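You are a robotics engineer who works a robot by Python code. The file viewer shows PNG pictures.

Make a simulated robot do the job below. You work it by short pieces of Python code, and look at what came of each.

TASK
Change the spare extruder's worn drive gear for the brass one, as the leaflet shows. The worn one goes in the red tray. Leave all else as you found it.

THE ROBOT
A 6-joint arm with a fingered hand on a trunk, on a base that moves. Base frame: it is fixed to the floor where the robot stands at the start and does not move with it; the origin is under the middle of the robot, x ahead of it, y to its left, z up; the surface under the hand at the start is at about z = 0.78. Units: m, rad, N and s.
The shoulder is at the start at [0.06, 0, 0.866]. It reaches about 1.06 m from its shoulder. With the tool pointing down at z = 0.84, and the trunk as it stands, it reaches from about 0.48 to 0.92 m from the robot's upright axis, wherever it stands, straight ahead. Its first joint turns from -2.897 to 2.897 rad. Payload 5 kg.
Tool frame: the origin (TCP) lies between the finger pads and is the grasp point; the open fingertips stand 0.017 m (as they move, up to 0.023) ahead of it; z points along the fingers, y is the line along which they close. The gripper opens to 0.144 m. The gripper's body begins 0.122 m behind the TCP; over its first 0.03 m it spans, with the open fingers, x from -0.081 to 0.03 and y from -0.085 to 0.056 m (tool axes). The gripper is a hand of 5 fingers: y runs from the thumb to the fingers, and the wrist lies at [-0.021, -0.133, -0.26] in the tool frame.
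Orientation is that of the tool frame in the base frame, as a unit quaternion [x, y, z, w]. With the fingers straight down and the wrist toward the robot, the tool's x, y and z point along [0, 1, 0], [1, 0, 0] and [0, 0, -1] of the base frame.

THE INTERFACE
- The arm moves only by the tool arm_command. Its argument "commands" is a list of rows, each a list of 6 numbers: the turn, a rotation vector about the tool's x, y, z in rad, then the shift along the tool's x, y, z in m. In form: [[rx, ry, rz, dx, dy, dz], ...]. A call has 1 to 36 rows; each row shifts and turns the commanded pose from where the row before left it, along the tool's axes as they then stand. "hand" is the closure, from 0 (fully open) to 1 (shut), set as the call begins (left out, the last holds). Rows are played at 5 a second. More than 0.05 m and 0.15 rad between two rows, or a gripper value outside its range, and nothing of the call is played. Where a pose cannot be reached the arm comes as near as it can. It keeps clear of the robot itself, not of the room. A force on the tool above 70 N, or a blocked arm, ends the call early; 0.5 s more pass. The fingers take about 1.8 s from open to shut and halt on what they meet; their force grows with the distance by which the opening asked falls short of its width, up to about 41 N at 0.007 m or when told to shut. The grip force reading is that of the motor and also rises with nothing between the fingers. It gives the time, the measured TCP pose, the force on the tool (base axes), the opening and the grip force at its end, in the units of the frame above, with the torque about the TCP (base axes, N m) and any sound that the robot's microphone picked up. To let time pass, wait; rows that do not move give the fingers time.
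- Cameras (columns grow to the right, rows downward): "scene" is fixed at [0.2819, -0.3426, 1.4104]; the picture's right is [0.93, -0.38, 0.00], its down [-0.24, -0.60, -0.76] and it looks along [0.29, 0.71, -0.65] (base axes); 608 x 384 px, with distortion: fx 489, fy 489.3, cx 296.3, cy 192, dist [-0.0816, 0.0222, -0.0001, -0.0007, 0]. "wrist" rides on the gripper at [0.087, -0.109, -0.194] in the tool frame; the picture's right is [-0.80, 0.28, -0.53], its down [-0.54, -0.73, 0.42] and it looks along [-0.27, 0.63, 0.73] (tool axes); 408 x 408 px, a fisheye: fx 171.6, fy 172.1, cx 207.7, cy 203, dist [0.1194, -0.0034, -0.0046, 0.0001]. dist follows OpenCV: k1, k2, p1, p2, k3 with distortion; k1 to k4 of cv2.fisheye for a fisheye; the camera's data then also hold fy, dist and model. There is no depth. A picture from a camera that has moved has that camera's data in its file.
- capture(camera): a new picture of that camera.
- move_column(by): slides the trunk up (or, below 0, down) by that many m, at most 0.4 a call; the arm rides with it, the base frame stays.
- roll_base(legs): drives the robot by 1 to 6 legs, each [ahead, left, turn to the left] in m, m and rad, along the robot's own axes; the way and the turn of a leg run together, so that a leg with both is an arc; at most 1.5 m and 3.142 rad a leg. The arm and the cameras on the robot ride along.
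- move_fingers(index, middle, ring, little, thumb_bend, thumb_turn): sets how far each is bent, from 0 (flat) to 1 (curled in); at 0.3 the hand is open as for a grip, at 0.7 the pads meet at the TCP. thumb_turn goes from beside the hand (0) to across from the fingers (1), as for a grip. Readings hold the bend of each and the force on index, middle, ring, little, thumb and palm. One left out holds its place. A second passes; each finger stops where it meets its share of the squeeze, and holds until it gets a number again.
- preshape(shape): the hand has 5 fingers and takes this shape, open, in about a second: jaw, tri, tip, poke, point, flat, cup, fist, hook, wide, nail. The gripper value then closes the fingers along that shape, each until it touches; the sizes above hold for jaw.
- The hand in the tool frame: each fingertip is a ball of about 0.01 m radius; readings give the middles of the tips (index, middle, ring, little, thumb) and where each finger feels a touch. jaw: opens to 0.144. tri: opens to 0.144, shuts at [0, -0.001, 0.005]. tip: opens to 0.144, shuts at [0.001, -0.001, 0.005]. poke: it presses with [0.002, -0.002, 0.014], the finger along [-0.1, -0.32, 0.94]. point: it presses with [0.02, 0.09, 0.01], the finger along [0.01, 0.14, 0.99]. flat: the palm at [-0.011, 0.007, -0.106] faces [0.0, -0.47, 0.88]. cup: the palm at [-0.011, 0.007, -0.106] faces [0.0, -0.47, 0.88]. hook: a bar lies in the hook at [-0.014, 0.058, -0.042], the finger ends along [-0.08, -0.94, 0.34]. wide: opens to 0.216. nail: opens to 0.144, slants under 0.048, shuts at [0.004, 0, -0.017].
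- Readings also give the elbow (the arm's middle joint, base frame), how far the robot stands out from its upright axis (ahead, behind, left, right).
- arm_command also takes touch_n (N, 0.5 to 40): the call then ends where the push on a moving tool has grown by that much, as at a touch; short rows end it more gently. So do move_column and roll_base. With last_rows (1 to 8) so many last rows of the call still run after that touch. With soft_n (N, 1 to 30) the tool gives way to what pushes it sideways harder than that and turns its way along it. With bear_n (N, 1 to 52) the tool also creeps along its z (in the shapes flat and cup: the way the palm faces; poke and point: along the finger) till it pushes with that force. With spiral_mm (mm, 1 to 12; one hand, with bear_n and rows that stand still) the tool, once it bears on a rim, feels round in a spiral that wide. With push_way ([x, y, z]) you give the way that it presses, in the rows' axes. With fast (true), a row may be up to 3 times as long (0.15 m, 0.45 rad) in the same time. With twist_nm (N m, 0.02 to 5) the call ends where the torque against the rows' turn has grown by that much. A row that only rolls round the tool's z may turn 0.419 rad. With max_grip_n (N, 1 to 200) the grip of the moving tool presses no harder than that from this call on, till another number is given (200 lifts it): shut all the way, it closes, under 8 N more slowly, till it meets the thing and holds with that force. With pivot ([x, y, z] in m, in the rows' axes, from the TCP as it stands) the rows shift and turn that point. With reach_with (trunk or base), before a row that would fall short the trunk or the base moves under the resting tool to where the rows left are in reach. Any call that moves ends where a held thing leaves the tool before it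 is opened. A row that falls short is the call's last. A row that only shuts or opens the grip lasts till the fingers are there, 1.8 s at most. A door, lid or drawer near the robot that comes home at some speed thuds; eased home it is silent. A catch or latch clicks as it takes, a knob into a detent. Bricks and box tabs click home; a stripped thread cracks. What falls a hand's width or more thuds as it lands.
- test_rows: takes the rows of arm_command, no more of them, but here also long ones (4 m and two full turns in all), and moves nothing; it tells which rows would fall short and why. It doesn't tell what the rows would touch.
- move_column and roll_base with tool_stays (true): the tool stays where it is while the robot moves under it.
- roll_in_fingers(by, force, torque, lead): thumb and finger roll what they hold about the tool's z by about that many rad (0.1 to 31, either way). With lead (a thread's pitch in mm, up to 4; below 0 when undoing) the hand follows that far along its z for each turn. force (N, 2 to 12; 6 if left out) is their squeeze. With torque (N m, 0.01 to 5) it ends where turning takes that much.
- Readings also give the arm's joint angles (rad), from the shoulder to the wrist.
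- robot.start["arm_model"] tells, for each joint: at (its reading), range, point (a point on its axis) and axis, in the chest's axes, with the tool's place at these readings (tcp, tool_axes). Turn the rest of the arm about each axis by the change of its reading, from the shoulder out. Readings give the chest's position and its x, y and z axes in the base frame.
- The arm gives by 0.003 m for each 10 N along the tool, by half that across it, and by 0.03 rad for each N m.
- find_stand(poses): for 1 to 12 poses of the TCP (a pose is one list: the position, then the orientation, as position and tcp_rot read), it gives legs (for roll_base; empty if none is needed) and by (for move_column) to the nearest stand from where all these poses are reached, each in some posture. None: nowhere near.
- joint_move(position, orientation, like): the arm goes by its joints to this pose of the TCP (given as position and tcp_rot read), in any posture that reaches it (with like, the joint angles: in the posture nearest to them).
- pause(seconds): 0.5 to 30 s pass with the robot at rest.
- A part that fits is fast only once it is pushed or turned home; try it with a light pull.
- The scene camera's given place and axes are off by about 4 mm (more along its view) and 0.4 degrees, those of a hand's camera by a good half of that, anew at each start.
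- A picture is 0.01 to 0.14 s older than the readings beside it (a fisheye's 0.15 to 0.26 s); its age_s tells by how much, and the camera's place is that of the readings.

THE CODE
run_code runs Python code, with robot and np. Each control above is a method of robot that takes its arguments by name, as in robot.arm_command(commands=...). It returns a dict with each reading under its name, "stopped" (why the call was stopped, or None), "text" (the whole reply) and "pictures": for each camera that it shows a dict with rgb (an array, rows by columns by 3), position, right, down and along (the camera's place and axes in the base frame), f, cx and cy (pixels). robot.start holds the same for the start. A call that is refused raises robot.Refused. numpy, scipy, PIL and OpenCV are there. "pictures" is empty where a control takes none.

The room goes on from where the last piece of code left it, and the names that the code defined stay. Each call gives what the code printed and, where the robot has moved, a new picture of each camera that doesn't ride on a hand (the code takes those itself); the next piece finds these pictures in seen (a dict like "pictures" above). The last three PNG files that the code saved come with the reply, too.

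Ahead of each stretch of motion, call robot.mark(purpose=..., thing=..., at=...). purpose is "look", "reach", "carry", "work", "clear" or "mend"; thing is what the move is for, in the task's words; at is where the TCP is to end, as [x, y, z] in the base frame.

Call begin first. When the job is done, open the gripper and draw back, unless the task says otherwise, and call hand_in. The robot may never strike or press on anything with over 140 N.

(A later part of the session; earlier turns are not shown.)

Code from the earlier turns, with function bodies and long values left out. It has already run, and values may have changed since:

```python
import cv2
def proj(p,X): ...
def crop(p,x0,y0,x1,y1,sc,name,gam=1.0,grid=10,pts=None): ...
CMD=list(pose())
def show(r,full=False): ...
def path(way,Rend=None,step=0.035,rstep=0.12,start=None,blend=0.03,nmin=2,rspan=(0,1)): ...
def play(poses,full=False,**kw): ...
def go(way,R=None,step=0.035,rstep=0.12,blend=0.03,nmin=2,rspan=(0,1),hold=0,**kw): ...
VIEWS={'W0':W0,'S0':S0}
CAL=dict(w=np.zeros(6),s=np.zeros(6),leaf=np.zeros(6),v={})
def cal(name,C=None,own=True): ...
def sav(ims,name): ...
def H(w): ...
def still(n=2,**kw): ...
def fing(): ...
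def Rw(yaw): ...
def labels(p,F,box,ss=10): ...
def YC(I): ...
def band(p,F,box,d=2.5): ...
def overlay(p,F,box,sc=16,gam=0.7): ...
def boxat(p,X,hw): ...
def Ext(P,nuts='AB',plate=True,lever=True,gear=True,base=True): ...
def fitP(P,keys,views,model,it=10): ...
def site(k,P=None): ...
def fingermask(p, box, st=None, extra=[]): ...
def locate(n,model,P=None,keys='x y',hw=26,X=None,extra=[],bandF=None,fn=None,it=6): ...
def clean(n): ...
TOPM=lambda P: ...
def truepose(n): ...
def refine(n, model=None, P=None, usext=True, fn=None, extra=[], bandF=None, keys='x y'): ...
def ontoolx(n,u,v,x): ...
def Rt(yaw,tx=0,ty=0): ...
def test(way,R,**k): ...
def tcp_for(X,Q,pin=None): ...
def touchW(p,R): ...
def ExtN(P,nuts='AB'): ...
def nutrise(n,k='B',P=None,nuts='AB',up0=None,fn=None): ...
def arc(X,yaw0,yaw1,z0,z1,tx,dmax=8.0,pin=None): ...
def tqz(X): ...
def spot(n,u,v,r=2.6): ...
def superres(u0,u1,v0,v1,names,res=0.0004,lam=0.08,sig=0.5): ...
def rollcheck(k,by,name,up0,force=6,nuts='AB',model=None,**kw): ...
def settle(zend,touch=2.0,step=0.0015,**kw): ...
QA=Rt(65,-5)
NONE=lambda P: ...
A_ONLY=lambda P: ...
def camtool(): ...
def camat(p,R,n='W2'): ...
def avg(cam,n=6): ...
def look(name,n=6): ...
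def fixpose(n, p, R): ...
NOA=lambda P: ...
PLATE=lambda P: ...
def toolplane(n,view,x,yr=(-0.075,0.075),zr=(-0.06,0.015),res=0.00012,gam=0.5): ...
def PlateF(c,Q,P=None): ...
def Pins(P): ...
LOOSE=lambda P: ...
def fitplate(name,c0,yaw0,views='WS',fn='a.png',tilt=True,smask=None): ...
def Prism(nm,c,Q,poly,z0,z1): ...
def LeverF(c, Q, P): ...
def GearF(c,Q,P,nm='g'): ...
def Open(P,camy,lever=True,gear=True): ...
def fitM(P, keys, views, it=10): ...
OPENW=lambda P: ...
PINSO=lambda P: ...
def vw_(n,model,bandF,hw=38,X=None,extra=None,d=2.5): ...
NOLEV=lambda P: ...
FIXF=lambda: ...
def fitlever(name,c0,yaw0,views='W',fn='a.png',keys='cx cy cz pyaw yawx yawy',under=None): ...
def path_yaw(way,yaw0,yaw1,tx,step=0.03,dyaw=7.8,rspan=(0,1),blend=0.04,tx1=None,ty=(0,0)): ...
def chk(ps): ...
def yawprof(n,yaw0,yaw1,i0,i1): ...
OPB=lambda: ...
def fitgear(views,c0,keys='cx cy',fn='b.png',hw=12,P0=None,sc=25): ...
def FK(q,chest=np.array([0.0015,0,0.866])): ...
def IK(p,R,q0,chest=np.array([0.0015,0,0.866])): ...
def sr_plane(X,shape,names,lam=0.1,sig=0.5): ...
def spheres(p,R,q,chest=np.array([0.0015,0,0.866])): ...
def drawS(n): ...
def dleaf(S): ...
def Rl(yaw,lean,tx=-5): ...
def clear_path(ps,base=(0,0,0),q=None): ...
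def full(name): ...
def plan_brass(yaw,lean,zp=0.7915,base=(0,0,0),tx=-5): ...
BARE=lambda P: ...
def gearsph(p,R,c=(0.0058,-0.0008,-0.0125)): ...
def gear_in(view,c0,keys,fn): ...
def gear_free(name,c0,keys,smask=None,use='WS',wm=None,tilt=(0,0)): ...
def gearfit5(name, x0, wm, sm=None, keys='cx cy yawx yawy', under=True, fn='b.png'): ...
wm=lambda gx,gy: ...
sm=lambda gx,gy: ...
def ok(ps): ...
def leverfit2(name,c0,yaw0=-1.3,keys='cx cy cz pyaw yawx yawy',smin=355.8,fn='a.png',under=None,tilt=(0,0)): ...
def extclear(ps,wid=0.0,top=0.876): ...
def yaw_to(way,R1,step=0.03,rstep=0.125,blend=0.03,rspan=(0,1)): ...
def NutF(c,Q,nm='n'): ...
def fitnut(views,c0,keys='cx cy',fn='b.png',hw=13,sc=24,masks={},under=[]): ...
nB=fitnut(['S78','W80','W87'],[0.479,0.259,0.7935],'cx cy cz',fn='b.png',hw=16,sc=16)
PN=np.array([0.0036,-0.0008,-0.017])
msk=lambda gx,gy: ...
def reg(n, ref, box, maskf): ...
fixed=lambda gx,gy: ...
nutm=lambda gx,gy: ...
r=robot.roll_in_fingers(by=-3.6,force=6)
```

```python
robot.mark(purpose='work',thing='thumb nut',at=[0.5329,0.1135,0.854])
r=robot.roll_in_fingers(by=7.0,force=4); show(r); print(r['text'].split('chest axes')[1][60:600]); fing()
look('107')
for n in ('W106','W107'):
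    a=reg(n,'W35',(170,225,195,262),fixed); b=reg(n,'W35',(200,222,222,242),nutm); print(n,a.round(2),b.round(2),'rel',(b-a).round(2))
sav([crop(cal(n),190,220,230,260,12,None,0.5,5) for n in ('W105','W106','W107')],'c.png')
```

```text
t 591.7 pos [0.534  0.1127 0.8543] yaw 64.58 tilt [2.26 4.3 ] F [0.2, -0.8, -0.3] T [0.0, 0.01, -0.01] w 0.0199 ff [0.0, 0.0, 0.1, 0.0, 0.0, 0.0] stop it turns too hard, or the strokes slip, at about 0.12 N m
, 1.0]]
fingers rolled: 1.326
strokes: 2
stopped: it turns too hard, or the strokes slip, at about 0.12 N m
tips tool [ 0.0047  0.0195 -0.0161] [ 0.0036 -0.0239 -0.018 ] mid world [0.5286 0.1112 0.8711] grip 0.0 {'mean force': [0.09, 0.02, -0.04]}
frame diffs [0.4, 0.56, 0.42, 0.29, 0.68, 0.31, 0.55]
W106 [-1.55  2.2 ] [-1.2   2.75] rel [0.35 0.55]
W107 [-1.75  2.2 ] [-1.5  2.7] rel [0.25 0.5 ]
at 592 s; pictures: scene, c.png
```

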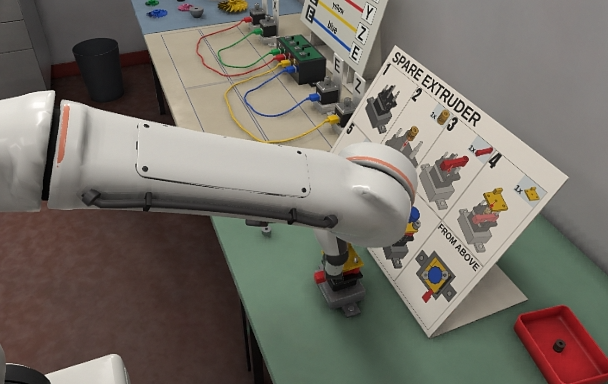

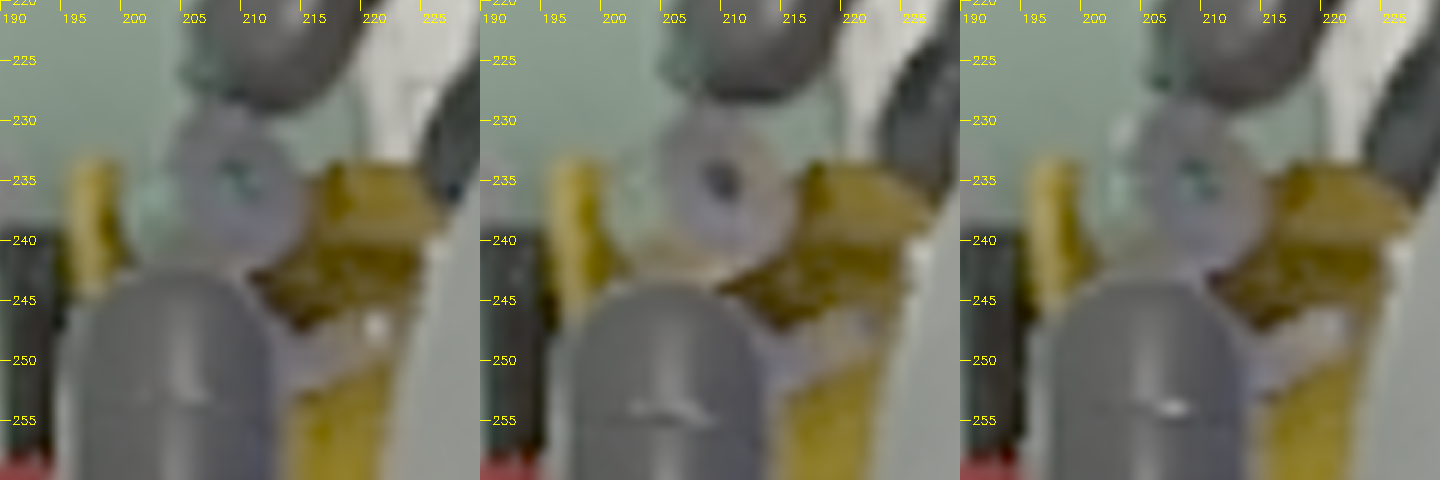

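```python
CMD[:]=np.array([0.5328,0.1132,0.8543]),QA
QA2=Rt(78,-5); A=site('A')
t=tcp_for([A[0],A[1],0.8712],QA2,[0.0030,-0.0012,-0.017]); print(t,CMD[0]+QA@[0.0030,-0.0012,-0.017])
ps=path([t],QA2,nmin=3); ps+=[ps[-1]]
if ok(ps):
    play(ps); fing()
    r=robot.roll_in_fingers(by=7.0,force=5); show(r); print(r['text'].split('chest axes')[1][60:600]); fing()
    look('108'); p108,R108=refine('W108'); u=nutrise('W108','A',nuts='A',up0=0.002)
    sav([crop(cal(n),180,215,240,275,11,None,0.5,5,proj(cal(n),[site('A')+[0,0,z] for z in (0,0.013,0.0164)])) for n in ('W107','W108')],'c.png')
```

```text
[0.53123177 0.11323521 0.85436928] [0.52894969 0.1120416  0.87113072]
4 rows every row is in reach
t 593.0 pos [0.5313 0.1107 0.8537] yaw 77.95 tilt [1.3 4.7] F [0.5, 0.4, 0.2] T [-0.05, 0.04, 0.0] w 0.0226 ff [0.1, 0.1, 0.1, 0.1, 0.0, 0.1] stop None
tips tool [ 0.0044  0.0215 -0.0155] [ 0.0033 -0.0232 -0.0174] mid world [0.527  0.1093 0.87  ] grip 0.2 {}
t 600.0 pos [0.5314 0.1107 0.8538] yaw 77.83 tilt [1.31 4.7 ] F [0.5, 0.6, 0.5] T [-0.03, -0.02, 0.02] w 0.0223 ff [0.0, 0.0, 0.0, 0.0, 0.0, 0.0] stop it turns too hard, or the strokes slip, at about 0.15 N m
 0.0005, 1.0]]
fingers rolled: 1.239
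strokes: 2
stopped: it turns too hard, or the strokes slip, at about 0.15 N m
tips tool [ 0.0044  0.0215 -0.0155] [ 0.0047 -0.0249 -0.0184] mid world [0.5262 0.1086 0.8705] grip 0.0 {'mean force': [0.43, 1.18, 0.03]}
W108 matches 28 corr [-0.5  0.1 -0.7  1.3  0.3 -1.1] true [531.  113.4 854.1] call [531.4 110.7 853.8] cmd [531.2 113.2 854.4] rot err deg [-0.1  -0.1  -0.23]
W108 A rise mm 3.12 (3.0)
at 600 s; pictures: scene, c.png
```

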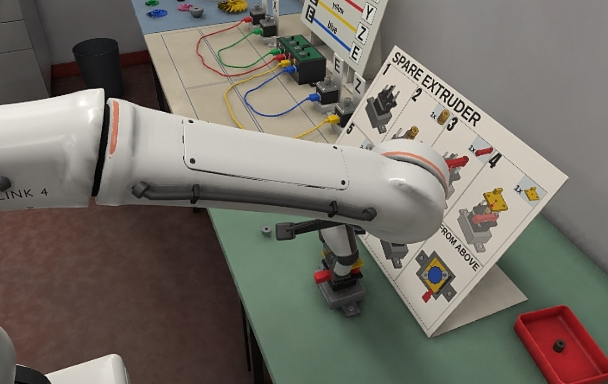

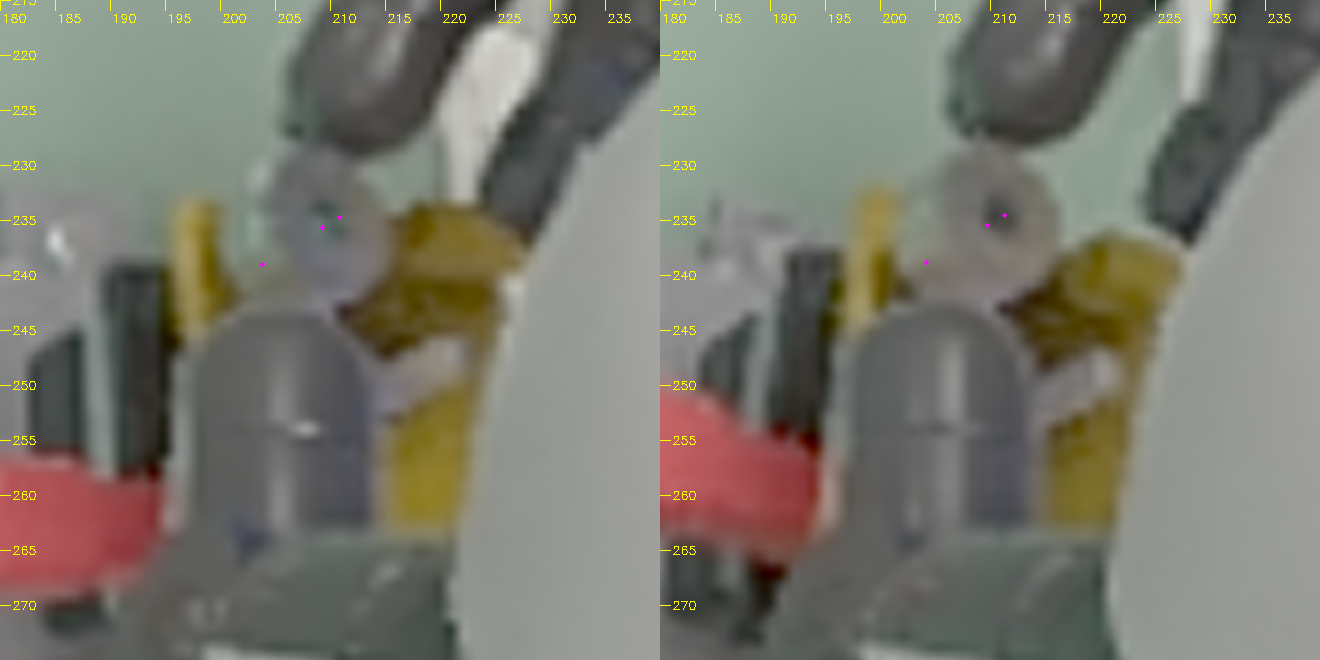

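```python
CMD[:]=np.array([0.5311,0.1133,0.8542]),QA2
r=still(4,hand=1.0,max_grip_n=8); fing()
piv=CMD[0]+QA2@[0.0036,-0.001,-0.017]
def about(piv,deg,c=None):
    c=c or CMD; D=Rw(deg); return (np.r_[piv[:2],0]+D@(c[0]-np.r_[piv[:2],0]),D@c[1])
ps=[about(piv,-d) for d in (2,4,6,8,10,12,12,12)]
r=play(ps,twist_nm=0.08); fing()
Ts=[robot.pause(seconds=0.5) for i in range(2)]; print([(x['torque'],x['contact_force']) for x in Ts]); show(Ts[-1]); fing()
look('109')
sav([crop(cal(n),180,215,240,275,11,None,0.5,5) for n in ('W108','W109')],'c.png')
```

```text
t 601.9 pos [0.5306 0.1124 0.8538] yaw 77.83 tilt [1.31 4.7 ] F [0.9, 3.1, -1.3] T [-0.01, 0.01, -0.02] w 0.0123 ff [6.6, 0.0, 0.0, 0.1, 4.0, 0.0] stop None
tips tool [ 0.0036  0.0159 -0.0157] [ 0.0027 -0.0175 -0.0196] mid world [0.527  0.1108 0.8713] grip 7.8 {'mean force': [0.39, 1.08, -0.02], 'touch': [[0.0038, 0.0078, -0.0175], None, None, None, [0.0032, -0.0079, -0.0182]]}
t 603.6 pos [0.5308 0.1119 0.8539] yaw 65.63 tilt [2.13 4.46] F [-0.6, 1.7, 0.5] T [-0.06, -0.01, -0.01] w 0.0121 ff [6.2, 0.1, 0.1, 0.0, 5.3, 0.0] stop None
tips tool [ 0.0036  0.0159 -0.0157] [ 0.0026 -0.0176 -0.0185] mid world [0.527  0.1111 0.8709] grip 7.7 {'mean force': [0.16, 0.94, -0.01], 'touch': [[0.0037, 0.0077, -0.0155], None, None, None, [0.0029, -0.0092, -0.0183]]}
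[([-0.04, 0.02, 0.04], [0.0, 1.2, -0.7]), ([-0.04, -0.03, 0.0], [-0.8, 1.7, -0.1])]
t 604.7 pos [0.5309 0.1119 0.8539] yaw 65.74 tilt [2.13 4.46] F [-0.8, 1.7, -0.1] T [-0.04, -0.03, 0.0] w 0.0121 ff [6.3, 0.0, 0.0, 0.1, 5.2, 0.1] stop None
tips tool [ 0.0036  0.0159 -0.0157] [ 0.0026 -0.0176 -0.0185] mid world [0.5271 0.1111 0.8709] grip 8.0 {'mean force': [-0.82, 1.45, -0.13], 'touch': [[0.0036, 0.0082, -0.0171], None, None, None, [0.0031, -0.0096, -0.0175]]}
frame diffs [0.32, 0.62, 0.38, 0.54, 0.47, 0.74, 0.52]
at 605 s; pictures: scene, c.png
```

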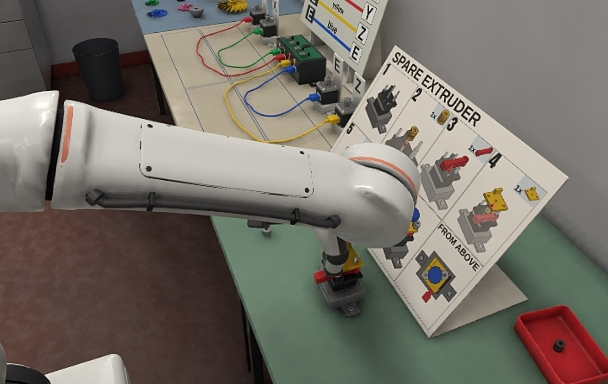

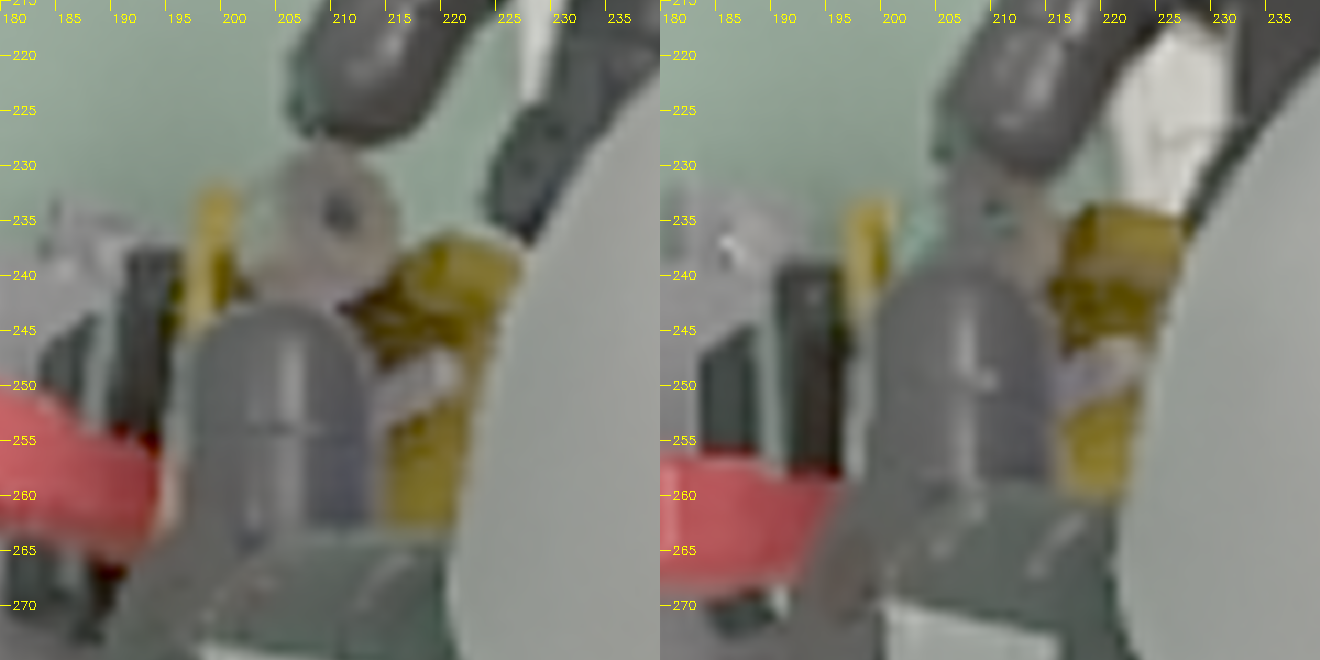

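```python
QA3=Rt(70,-5)
still(2,hand=H(0.0175))
t=tcp_for([A[0],A[1],0.8730],QA3,[0.0034,-0.0008,-0.017]); print(t,CMD[0]+CMD[1]@[0.0034,-0.0008,-0.017])
ps=path([t],QA3,nmin=2); ps+=[ps[-1]]
play(ps); fing()
r=robot.roll_in_fingers(by=10.0,force=6,lead=0.8); show(r); print(r['text'].split('chest axes')[1][60:900]); fing()
look('110'); p110,R110=refine('W110'); u=nutrise('W110','A',nuts='A',up0=0.002)
sav([crop(cal(n),180,215,240,275,11,None,0.5,5,proj(cal(n),[site('A')+[0,0,z] for z in (0,0.013,0.0164)])) for n in ('W108','W110')],'c.png')
```

```text
t 606.2 pos [0.5313 0.1121 0.8541] yaw 65.74 tilt [2.13 4.46] F [0.0, -0.6, -0.2] T [0.05, 0.0, -0.01] w 0.0178 ff [0.0, 0.1, 0.0, 0.1, 0.0, 0.0] stop None
[0.53171501 0.11221869 0.85613441] [0.52732724 0.11172545 0.87106559]
t 607.3 pos [0.5318 0.1113 0.8571] yaw 69.72 tilt [1.73 4.46] F [0.0, 0.3, -1.0] T [0.0, 0.0, 0.05] w 0.0179 ff [0.1, 0.1, 0.0, 0.0, 0.0, 0.0] stop None
tips tool [ 0.0036  0.0189 -0.016 ] [ 0.0033 -0.0204 -0.0182] mid world [0.5278 0.1105 0.8741] grip 0.1 {}
t 674.7 pos [0.5285 0.1133 0.8584] yaw 38.62 tilt [0.93 5.64] F [-0.3, 0.3, 0.1] T [0.02, 0.02, -0.02] w 0.0203 ff [0.1, 0.1, 0.0, 0.1, 0.0, 0.1] stop None
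, 1.0]]
fingers rolled: 8.221
strokes: 9
tips tool [ 0.0044  0.0211 -0.0149] [ 0.0029 -0.0221 -0.0177] mid world [0.5256 0.1142 0.8748] grip 0.0 {'mean force': [0.1, -0.25, 0.06]}
W110 matches 60 corr [ 0.3  0.4 -0.6  1.   0.3 -0.1] true [528.9 114.3 857.9] call [528.5 113.3 858.4] cmd [531.7 112.2 856.1] rot err deg [  1.68   3.55 -31.11]
W110 A rise mm 1.43 (1.4)
at 675 s; pictures: scene, c.png
```

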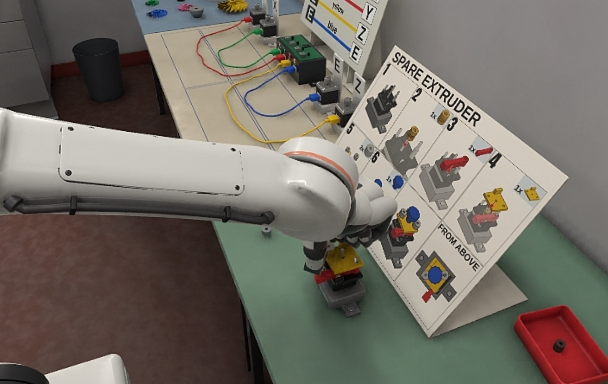

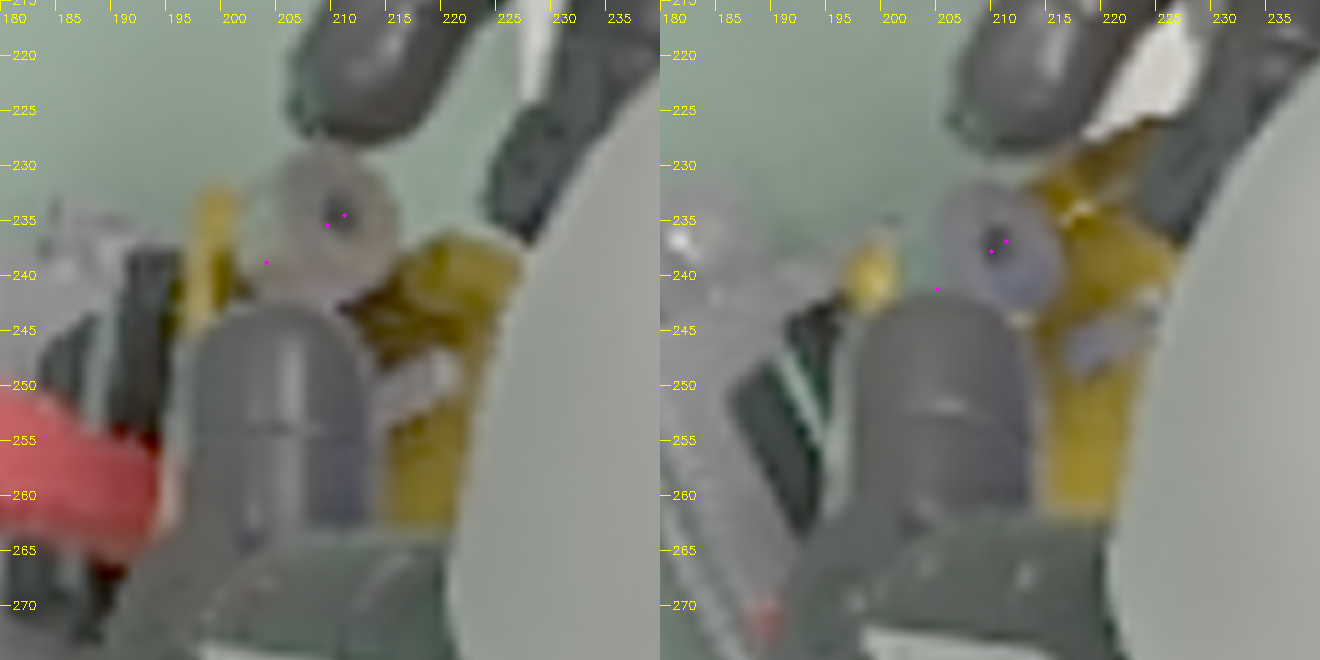

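```python
print(r['text'][-700:])
CMD[:]=p110.copy(),R110.copy()
t=tcp_for([A[0],A[1],0.8712],QA3,[0.0034,-0.0008,-0.017])
ps=path([t+[0,0,0.002],t],QA3,rstep=0.11,nmin=4,rspan=(0,0.8)); ps+=[ps[-1]]*2
if ok(ps):
    play(ps); fing(); look('111'); p111,R111=refine('W111'); u=nutrise('W111','A',nuts='A',up0=0.002)
    sav([crop(cal(n),180,215,240,275,11,None,0.5,5,proj(cal(n),[site('A')+[0,0,z] for z in (0,0.013,0.0164)])) for n in ('W108','W111')],'c.png')
```

```text
, 0.06]
torque: [0.02, 0.02, -0.02]
width: 0.0203
finger_force: 0.0
shape: nail
bend: [0.72, 0.93, 0.95, 0.97, 0.5, 1.0]
finger forces: [0.1, 0.1, 0.0, 0.1, 0.0, 0.1]
fingertips: [[0.0044, 0.0211, -0.0149], [-0.0123, -0.0051, -0.0674], [-0.0347, -0.0102, -0.0797], [-0.0517, -0.0114, -0.0894], [0.0029, -0.0221, -0.0177]]
joint angles: [0.033, -0.175, 0.0, 2.122, 0.487, 0.909, -1.347]
elbow: [0.0382, -0.0009, 1.2211]
trunk travel left (down, up): [-0.275, 0.315]
robot x, y, heading: [-0.0013, 0.0015, 0.001]
stands out: [0.607, 0.319, 0.319, 0.319]
chest position: [0.0, 0.0023, 0.8659]
chest axes: [[1.0, 0.0, -0.0005], [0.0, 1.0, -0.0005], [0.0005, 0.0005, 1.0]]
fingers rolled: 8.221
strokes: 9
11 rows every row is in reach
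t 677.1 pos [0.5324 0.1106 0.854 ] yaw 70.06 tilt [1.75 4.69] F [-0.3, -0.2, -0.5] T [0.04, 0.0, -0.03] w 0.0203 ff [0.1, 0.0, 0.0, 0.0, 0.1, 0.0] stop None
tips tool [ 0.0044  0.0211 -0.0149] [ 0.0029 -0.0221 -0.0177] mid world [0.5283 0.11   0.8702] grip 0.0 {'mean force': [0.1, 0.0, 0.19]}
W111 matches 33 corr [ 0.8  0.7  0.8  1.4 -0.2 -0.6] true [531.4 113.2 854. ] call [532.4 110.6 854. ] cmd [531.7 112.2 854.3] rot err deg [ 0.03 -0.05 -0.09]
W111 A rise mm 1.98 (1.8)
at 677 s; pictures: scene, c.png
```

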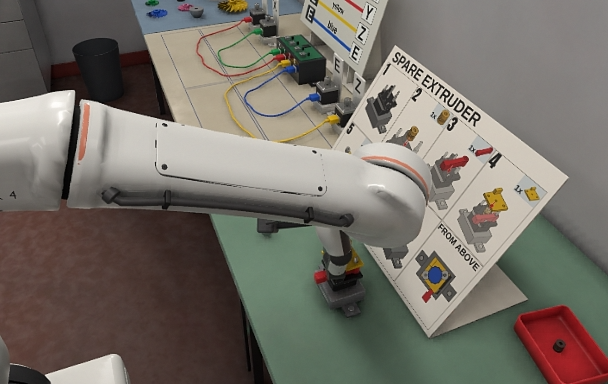

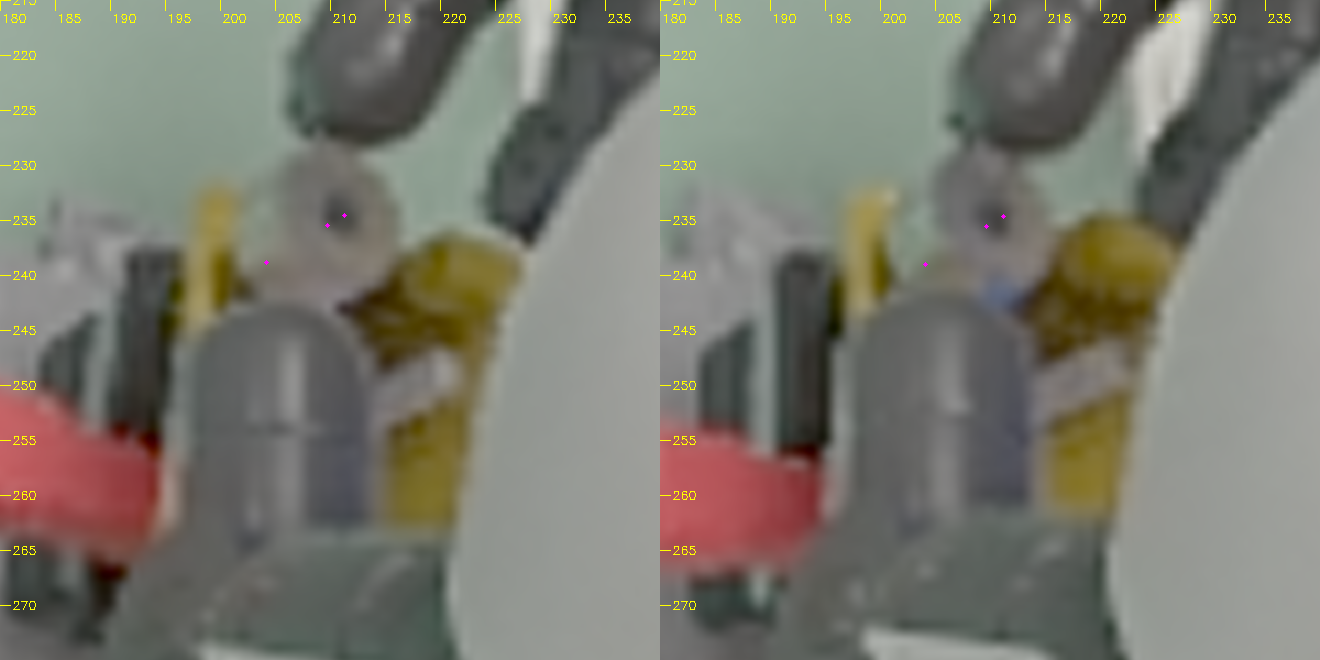

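```python
r=robot.roll_in_fingers(by=7.5,force=8); show(r); print(r['text'].split('chest axes')[1][60:900]); fing()
look('112'); p112,R112=refine('W112'); u=nutrise('W112','A',nuts='A',up0=0.0015)
sav([crop(cal(n),180,215,240,275,11,None,0.5,5,proj(cal(n),[site('A')+[0,0,z] for z in (0,0.013,0.0164)])) for n in ('W111','W112')],'c.png')
```

```text
t 686.1 pos [0.5327 0.1103 0.854 ] yaw 70.06 tilt [1.75 4.69] F [-0.1, -0.4, 0.6] T [0.0, -0.03, -0.01] w 0.0208 ff [0.1, 0.1, 0.1, 0.0, 0.1, 0.0] stop it turns too hard, or the strokes slip, at about 0.17 N m
 0.0005, 1.0]]
fingers rolled: 1.868
strokes: 3
stopped: it turns too hard, or the strokes slip, at about 0.17 N m
tips tool [ 0.0038  0.0212 -0.0159] [ 0.0028 -0.0229 -0.0175] mid world [0.5288 0.1093 0.8706] grip 0.1 {'mean force': [-0.21, 0.88, 0.18]}
W112 matches 33 corr [ 0.8  0.7  1.   1.6 -0.2 -0.9] true [531.8 112.9 854.1] call [532.7 110.3 854. ] cmd [531.7 112.2 854.3] rot err deg [ 0.05 -0.04 -0.13]
W112 A rise mm 1.65 (1.7)
at 686 s; pictures: scene, c.png
```

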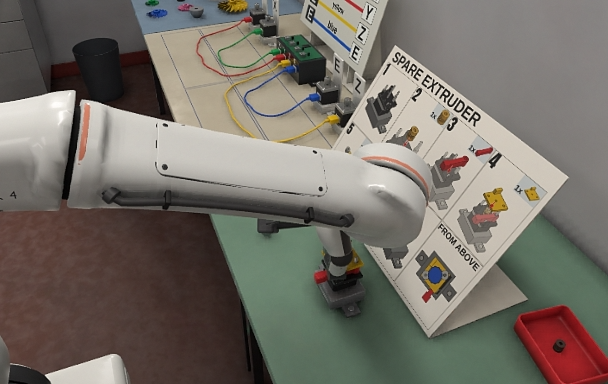

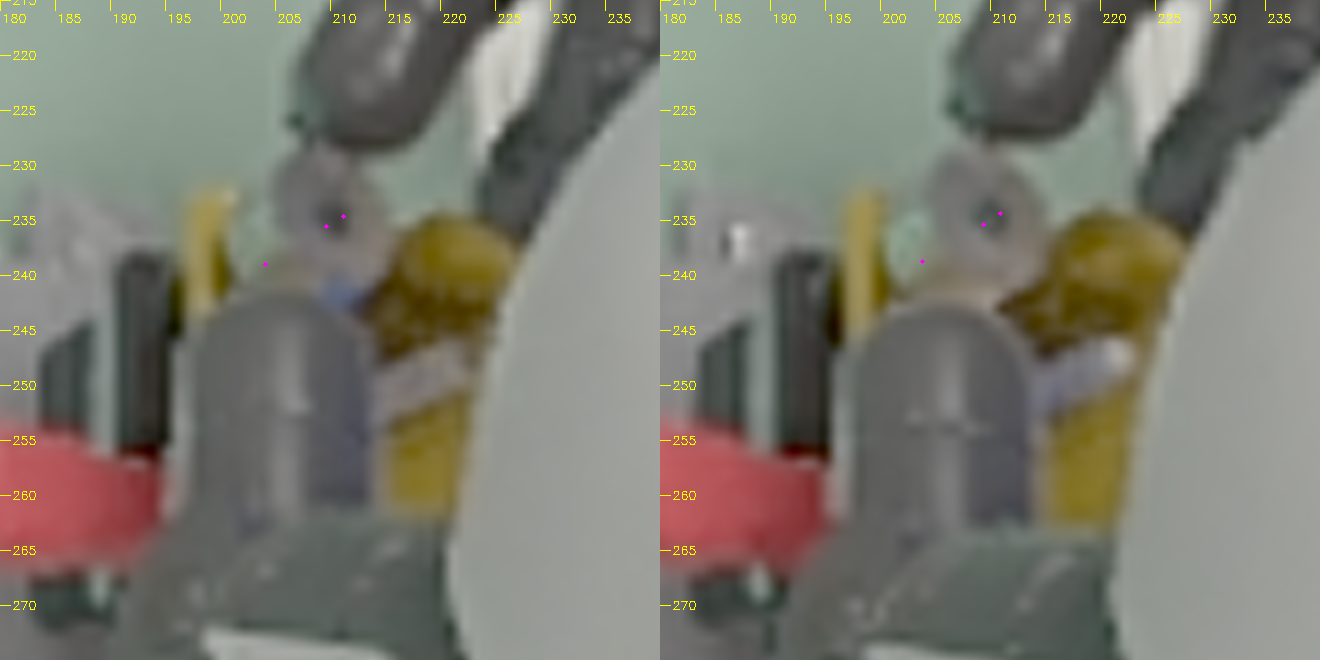

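```python
CMD[:]=np.array([0.5317,0.1126,0.8542]),QA3
ps=[(CMD[0]+QA3@[0.0022,0,0]*f,QA3) for f in (0.6,1)]
play(ps)
r=robot.roll_in_fingers(by=7.5,force=6); show(r); print(r['fingers rolled'],r['strokes']); fing()
look('113'); p113,R113=refine('W113'); u=nutrise('W113','A',nuts='A',up0=0.0012)
```

```text
t 686.6 pos [0.5309 0.1113 0.8555] yaw 70.06 tilt [1.75 4.69] F [-0.2, 0.1, 0.6] T [-0.01, 0.03, 0.02] w 0.0233 ff [0.0, 0.0, 0.0, 0.0, 0.0, 0.0] stop None
t 713.3 pos [0.5304 0.1128 0.8537] yaw 70.06 tilt [1.75 4.69] F [-0.4, -1.1, -0.5] T [-0.02, -0.03, 0.02] w 0.0185 ff [0.0, 0.0, 0.0, 0.1, 0.1, 0.0] stop None
7.435 12
tips tool [ 0.0117  0.0201 -0.0156] [-0.0035 -0.0198 -0.0182] mid world [0.5261 0.113  0.8705] grip 0.1 {'mean force': [0.91, 1.32, 0.07]}
W113 matches 31 corr [-0.2  0.6 -0.7  1.3  0.1 -1. ] true [529.5 113.5 854.2] call [530.4 112.8 853.7] cmd [529.6 113.4 854.2] rot err deg [ 0.06 -0.05 -0.11]
W113 A rise mm 0.06 (0.2)
at 713 s; pictures: scene
```

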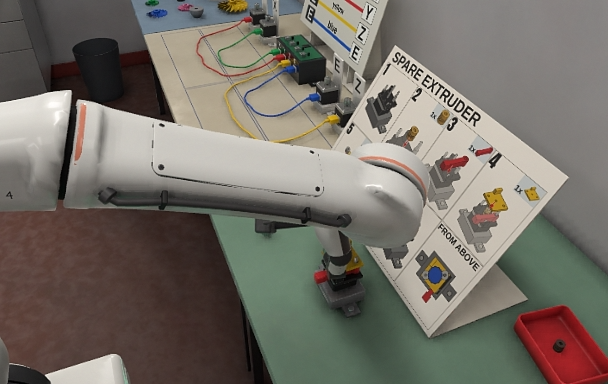

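```python
sav([crop(cal(n),180,215,240,275,11,None,0.5,5,proj(cal(n),[site('A')+[0,0,z] for z in (0,0.013,0.0164)])) for n in ('W112','W113')],'c.png')
print(spot('W112',210,234.7,2.2),proj(cal('W112'),site('A')+[0,0,.013]),spot('W113',211,235.5,2.2),proj(cal('W113'),site('A')+[0,0,.013]))
```

```text
(np.float64(210.25), np.float64(234.58), 19) [[209.37397089 235.329395  ]] (np.float64(210.33), np.float64(235.4), 26) [[210.82007309 236.14397123]]
at 713 s; pictures: c.png
```

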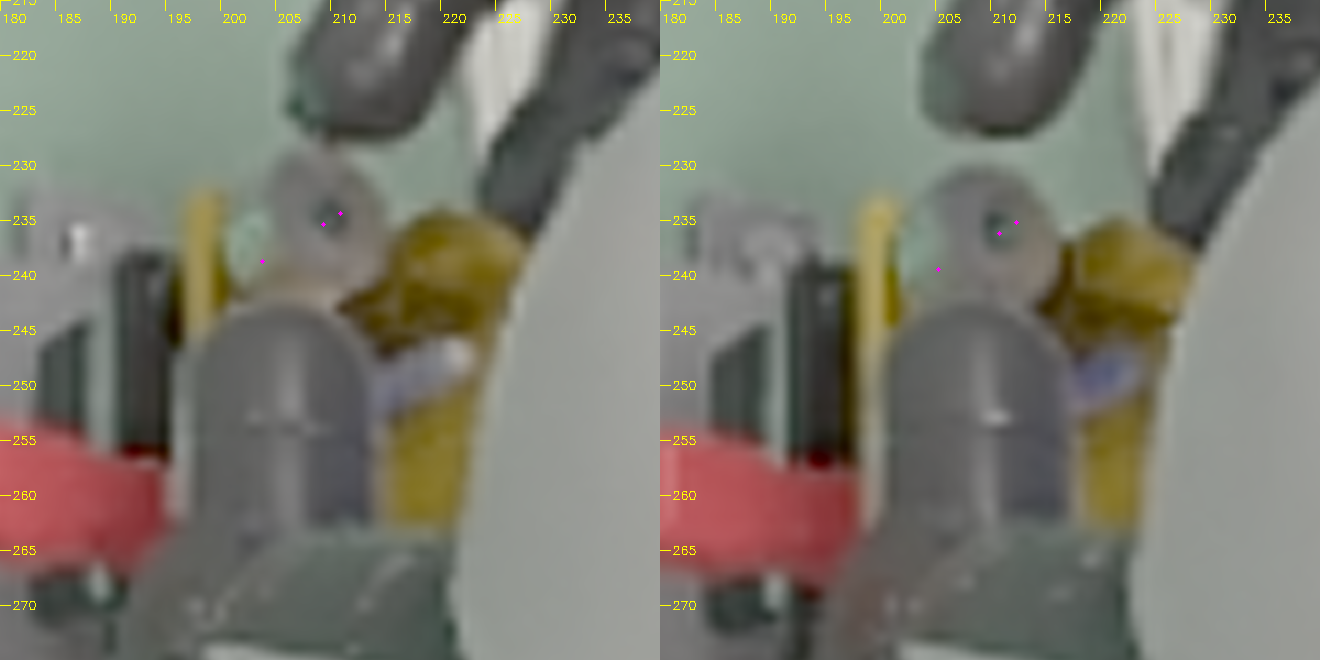

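```python
play([(CMD[0]+[0,0,-0.0007],QA3)])
r=robot.roll_in_fingers(by=7.5,force=9); show(r); print(r['fingers rolled'],r['strokes'],r.get('sound')); fing()
look('114'); p114,R114=refine('W114'); u=nutrise('W114','A',nuts='A',up0=0.0005)
sav([crop(cal(n),180,215,240,275,11,None,0.5,5,proj(cal(n),[site('A')+[0,0,z] for z in (0,0.013,0.0164)])) for n in ('W113','W114')],'c.png')
```

```text
t 714.0 pos [0.5303 0.1126 0.8537] yaw 70.06 tilt [1.75 4.69] F [-0.5, 0.0, -0.6] T [0.02, 0.0, -0.02] w 0.0216 ff [0.0, 0.0, 0.1, 0.0, 0.0, 0.1] stop None
t 723.2 pos [0.5301 0.1119 0.8544] yaw 70.06 tilt [1.75 4.69] F [0.8, 0.2, 0.4] T [0.01, -0.01, -0.01] w 0.0217 ff [0.1, 0.1, 0.1, 0.1, 0.0, 0.0] stop it turns too hard, or the strokes slip, at about 0.18 N m
2.129 3 None
tips tool [ 0.004   0.0203 -0.0161] [ 0.0039 -0.0236 -0.0187] mid world [0.5253 0.1103 0.8716] grip 0.1 {'mean force': [0.69, 1.84, 0.03]}
W114 matches 35 corr [ 1.   0.5 -0.2  1.   0.3 -1. ] true [530.3 112.3 853.2] call [530.1 111.9 854.4] cmd [529.6 113.4 853.5] rot err deg [ 0.08 -0.05 -0.07]
W114 A rise mm 0.34 (0.3)
at 723 s; pictures: scene, c.png
```

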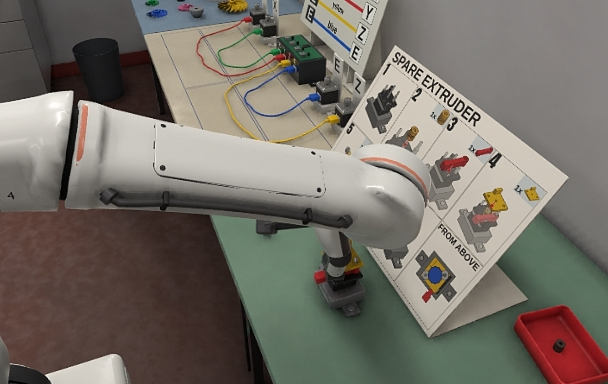

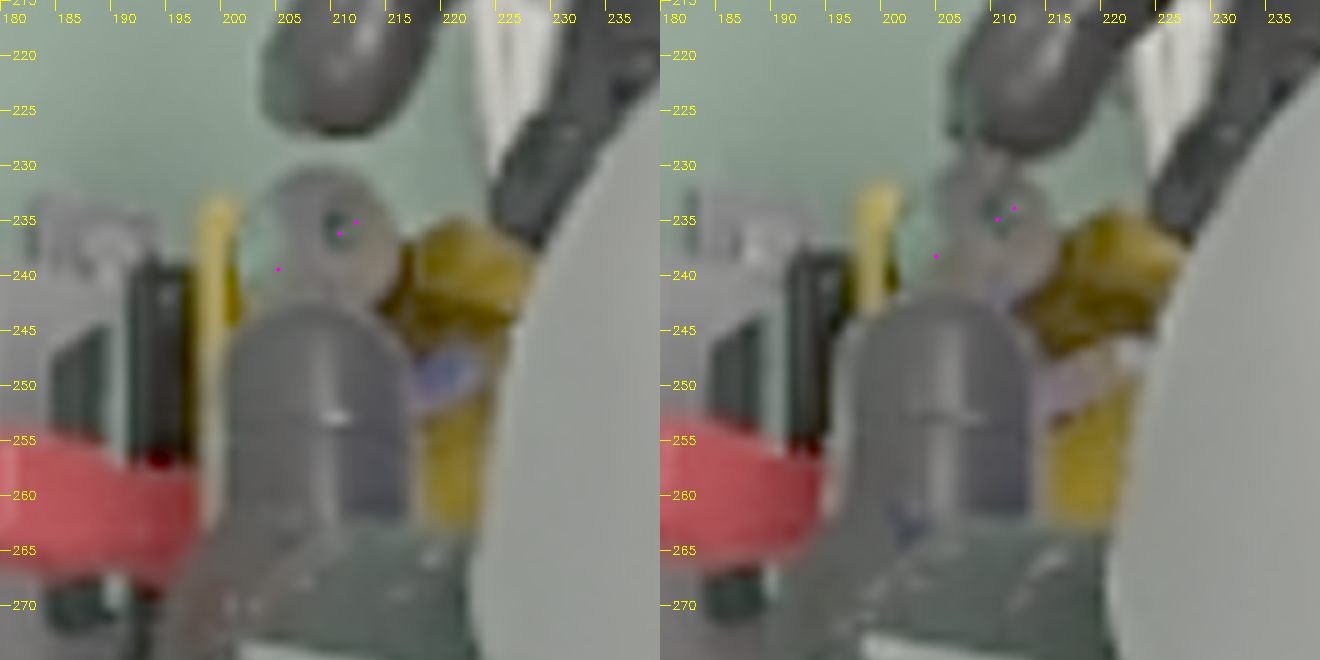

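```python
CMD[:]=np.array([0.5302,0.1125,0.8534]),QA3
r=still(3,hand=1.0,max_grip_n=12); fing()
piv=np.r_[A[:2],0.871]
ps=[about(piv,-d) for d in (2,4,6,8,10,10,10,10)]
r=play(ps,twist_nm=0.12); fing()
x=robot.pause(seconds=0.5); show(x); fing()
```

```text
t 724.9 pos [0.5302 0.1118 0.8541] yaw 70.06 tilt [1.73 4.58] F [0.1, 1.3, 0.5] T [-0.07, 0.01, -0.02] w 0.0121 ff [10.6, 0.0, 0.0, 0.0, 9.0, 0.1] stop None
tips tool [ 0.0047  0.0164 -0.017 ] [ 0.0031 -0.0178 -0.0181] mid world [0.5258 0.1111 0.8715] grip 12.4 {'mean force': [0.17, 1.1, 0.03], 'touch': [[0.0023, 0.009, -0.0154], None, None, None, [0.0019, -0.0081, -0.0148]]}
t 726.6 pos [0.5304 0.1118 0.8543] yaw 60.33 tilt [2.69 3.9 ] F [-4.0, 3.3, 1.3] T [-0.08, -0.04, 0.1] w 0.0118 ff [13.3, 0.0, 0.1, 0.0, 11.1, 0.1] stop None
tips tool [ 0.0056  0.0163 -0.016 ] [ 0.0021 -0.0182 -0.0176] mid world [0.5258 0.1117 0.8709] grip 11.9 {'mean force': [-3.59, 2.56, 1.47], 'touch': [[0.0019, 0.0097, -0.0161], None, None, None, [0.0004, -0.0083, -0.0133]]}
t 727.1 pos [0.5304 0.1118 0.8543] yaw 60.33 tilt [2.69 3.9 ] F [-3.9, 2.0, 0.7] T [-0.05, -0.02, 0.1] w 0.0118 ff [13.2, 0.0, 0.1, 0.0, 11.1, 0.0] stop None
tips tool [ 0.0056  0.0163 -0.016 ] [ 0.0021 -0.0182 -0.0176] mid world [0.5258 0.1117 0.8709] grip 11.7 {'mean force': [-3.63, 2.73, 0.78], 'touch': [[0.0019, 0.0083, -0.0161], None, None, None, [0.0001, -0.0093, -0.0133]]}
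at 727 s; pictures: scene
```

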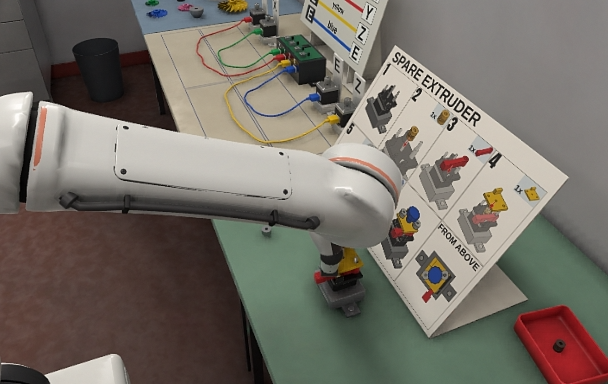

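```python
robot.mark(purpose='clear',thing='thumb nut',at=[0.53,0.113,0.878])
r=still(2,hand=H(0.021)); fing()
r=go([CMD[0]+[0,0,0.022]],step=0.012,nmin=3,hold=2)
look('115'); p115,R115=refine('W115'); u=nutrise('W115','A',nuts='A',up0=0.0005,fn='a.png'); u=nutrise('W29','A',nuts='A',up0=0.0005,fn='b.png')
QBn=Rt(45,-5)
tN=tcp_for([nB[0]+0.0004,nB[1]-0.0002,0.791],QBn,PN); print(tN)
CMD[0]=(CMD[0]+p115)/2
ps=path([[0.524,0.14,0.885],[0.49,0.245,0.875],tN+[0,0,0.022]],QBn,step=0.028,rstep=0.125,blend=0.035); ps+=[ps[-1]]*2
extclear(ps,0.01); ok(ps)
```

```text
t 729.2 pos [0.5306 0.1113 0.8536] yaw 60.33 tilt [2.69 3.9 ] F [-0.7, 0.7, 0.7] T [0.04, -0.01, 0.04] w 0.0226 ff [0.0, 0.0, 0.1, 0.0, 0.1, 0.0] stop None
tips tool [ 0.0041  0.0212 -0.0162] [ 0.0033 -0.0225 -0.0175] mid world [0.5263 0.1114 0.8703] grip 0.2 {'mean force': [-0.76, 0.62, 0.52]}
t 730.5 pos [0.5296 0.1109 0.8763] yaw 60.34 tilt [2.8  3.88] F [0.3, 0.6, 0.4] T [-0.01, -0.02, 0.02] w 0.0227 ff [0.0, 0.0, 0.1, 0.1, 0.1, 0.0] stop None
frame diffs [0.29, 0.31, 0.6, 0.3, 0.29, 0.35, 0.3]
W115 matches 38 corr [-0.3  0.8 -0.9  0.3 -0.1  0. ] true [529.9 111.5 875.5] call [529.6 110.9 876.3] cmd [530.4 112.1 875.4] rot err deg [-0.26 -0.19  0.25]
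W115 A rise mm 0.05 (0.1)
W29 A rise mm 0.07 (-1.5)
[0.48234393 0.25879179 0.77413441]
clear of extruder [14, 19, 24, 31, 48, 70, 87, 90, 81, 77, 75, 75, 75]
13 rows every row is in reach
at 730 s; pictures: scene, a.png, b.png
```

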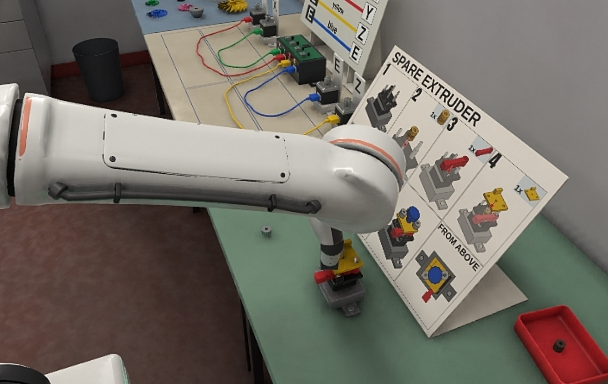

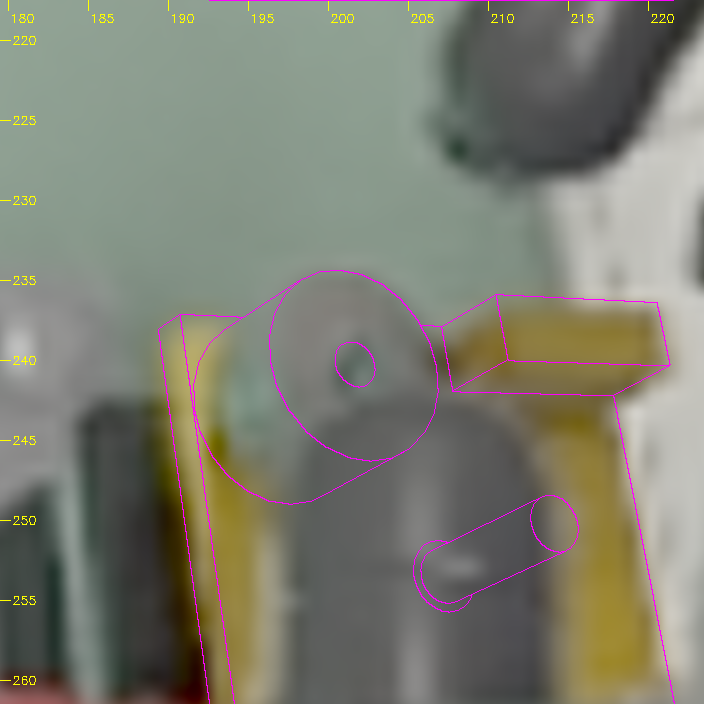

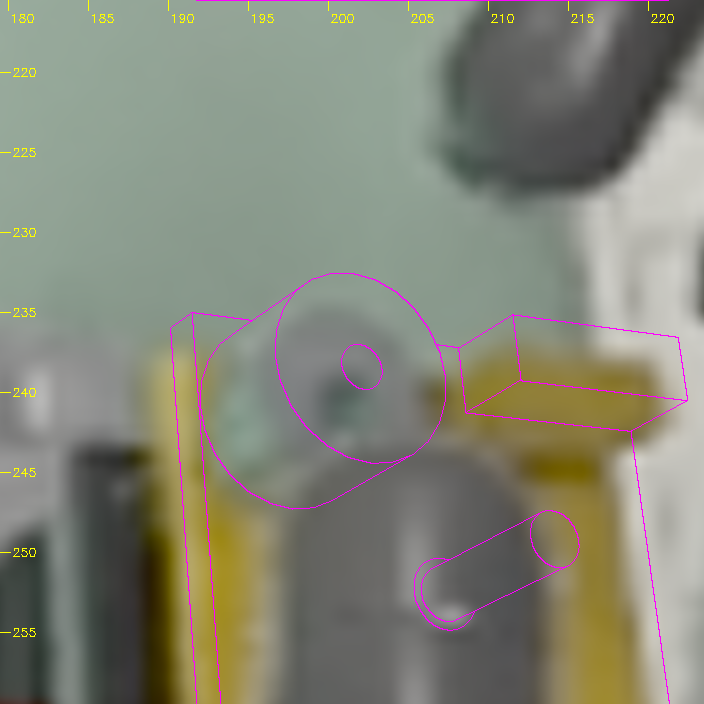

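```python
QBn=Rt(42,-5)
tN=tcp_for([nB[0]+0.0004,nB[1]-0.0002,0.791],QBn,PN)
ps=path([[0.524,0.14,0.885],[0.49,0.245,0.875],tN+[0,0,0.022]],QBn,step=0.028,rstep=0.125,blend=0.035); ps+=[ps[-1]]*2
robot.mark(purpose='reach',thing='thumb nut',at=tN.round(4).tolist())
if ok(ps):
    r=play(ps,hand=H(0.021))
    look('116'); p116,R116=refine('W116')
    n1=fitnut(['W116'],nB,'cx cy',fn='a.png',masks={'W116':lambda gx,gy:np.hypot(gx-205,gy-250.5)>10})
```

```text
13 rows every row is in reach
t 733.2 pos [0.4806 0.2578 0.7958] yaw 42.22 tilt [3.85 3.05] F [0.2, -0.6, 0.1] T [0.01, 0.01, -0.02] w 0.0227 ff [0.0, 0.0, 0.1, 0.1, 0.0, 0.0] stop None
W116 matches 34 corr [ 0.8  0.1  1.  -0.6 -0.7  0.3] true [481.8 259.7 796. ] call [480.6 257.8 795.8] cmd [482.3 258.6 796.1] rot err deg [-0.08 -0.21  0.21]
{'cx': 0.478, 'cy': 0.2597} 1549
at 733 s; pictures: scene, a.png
```

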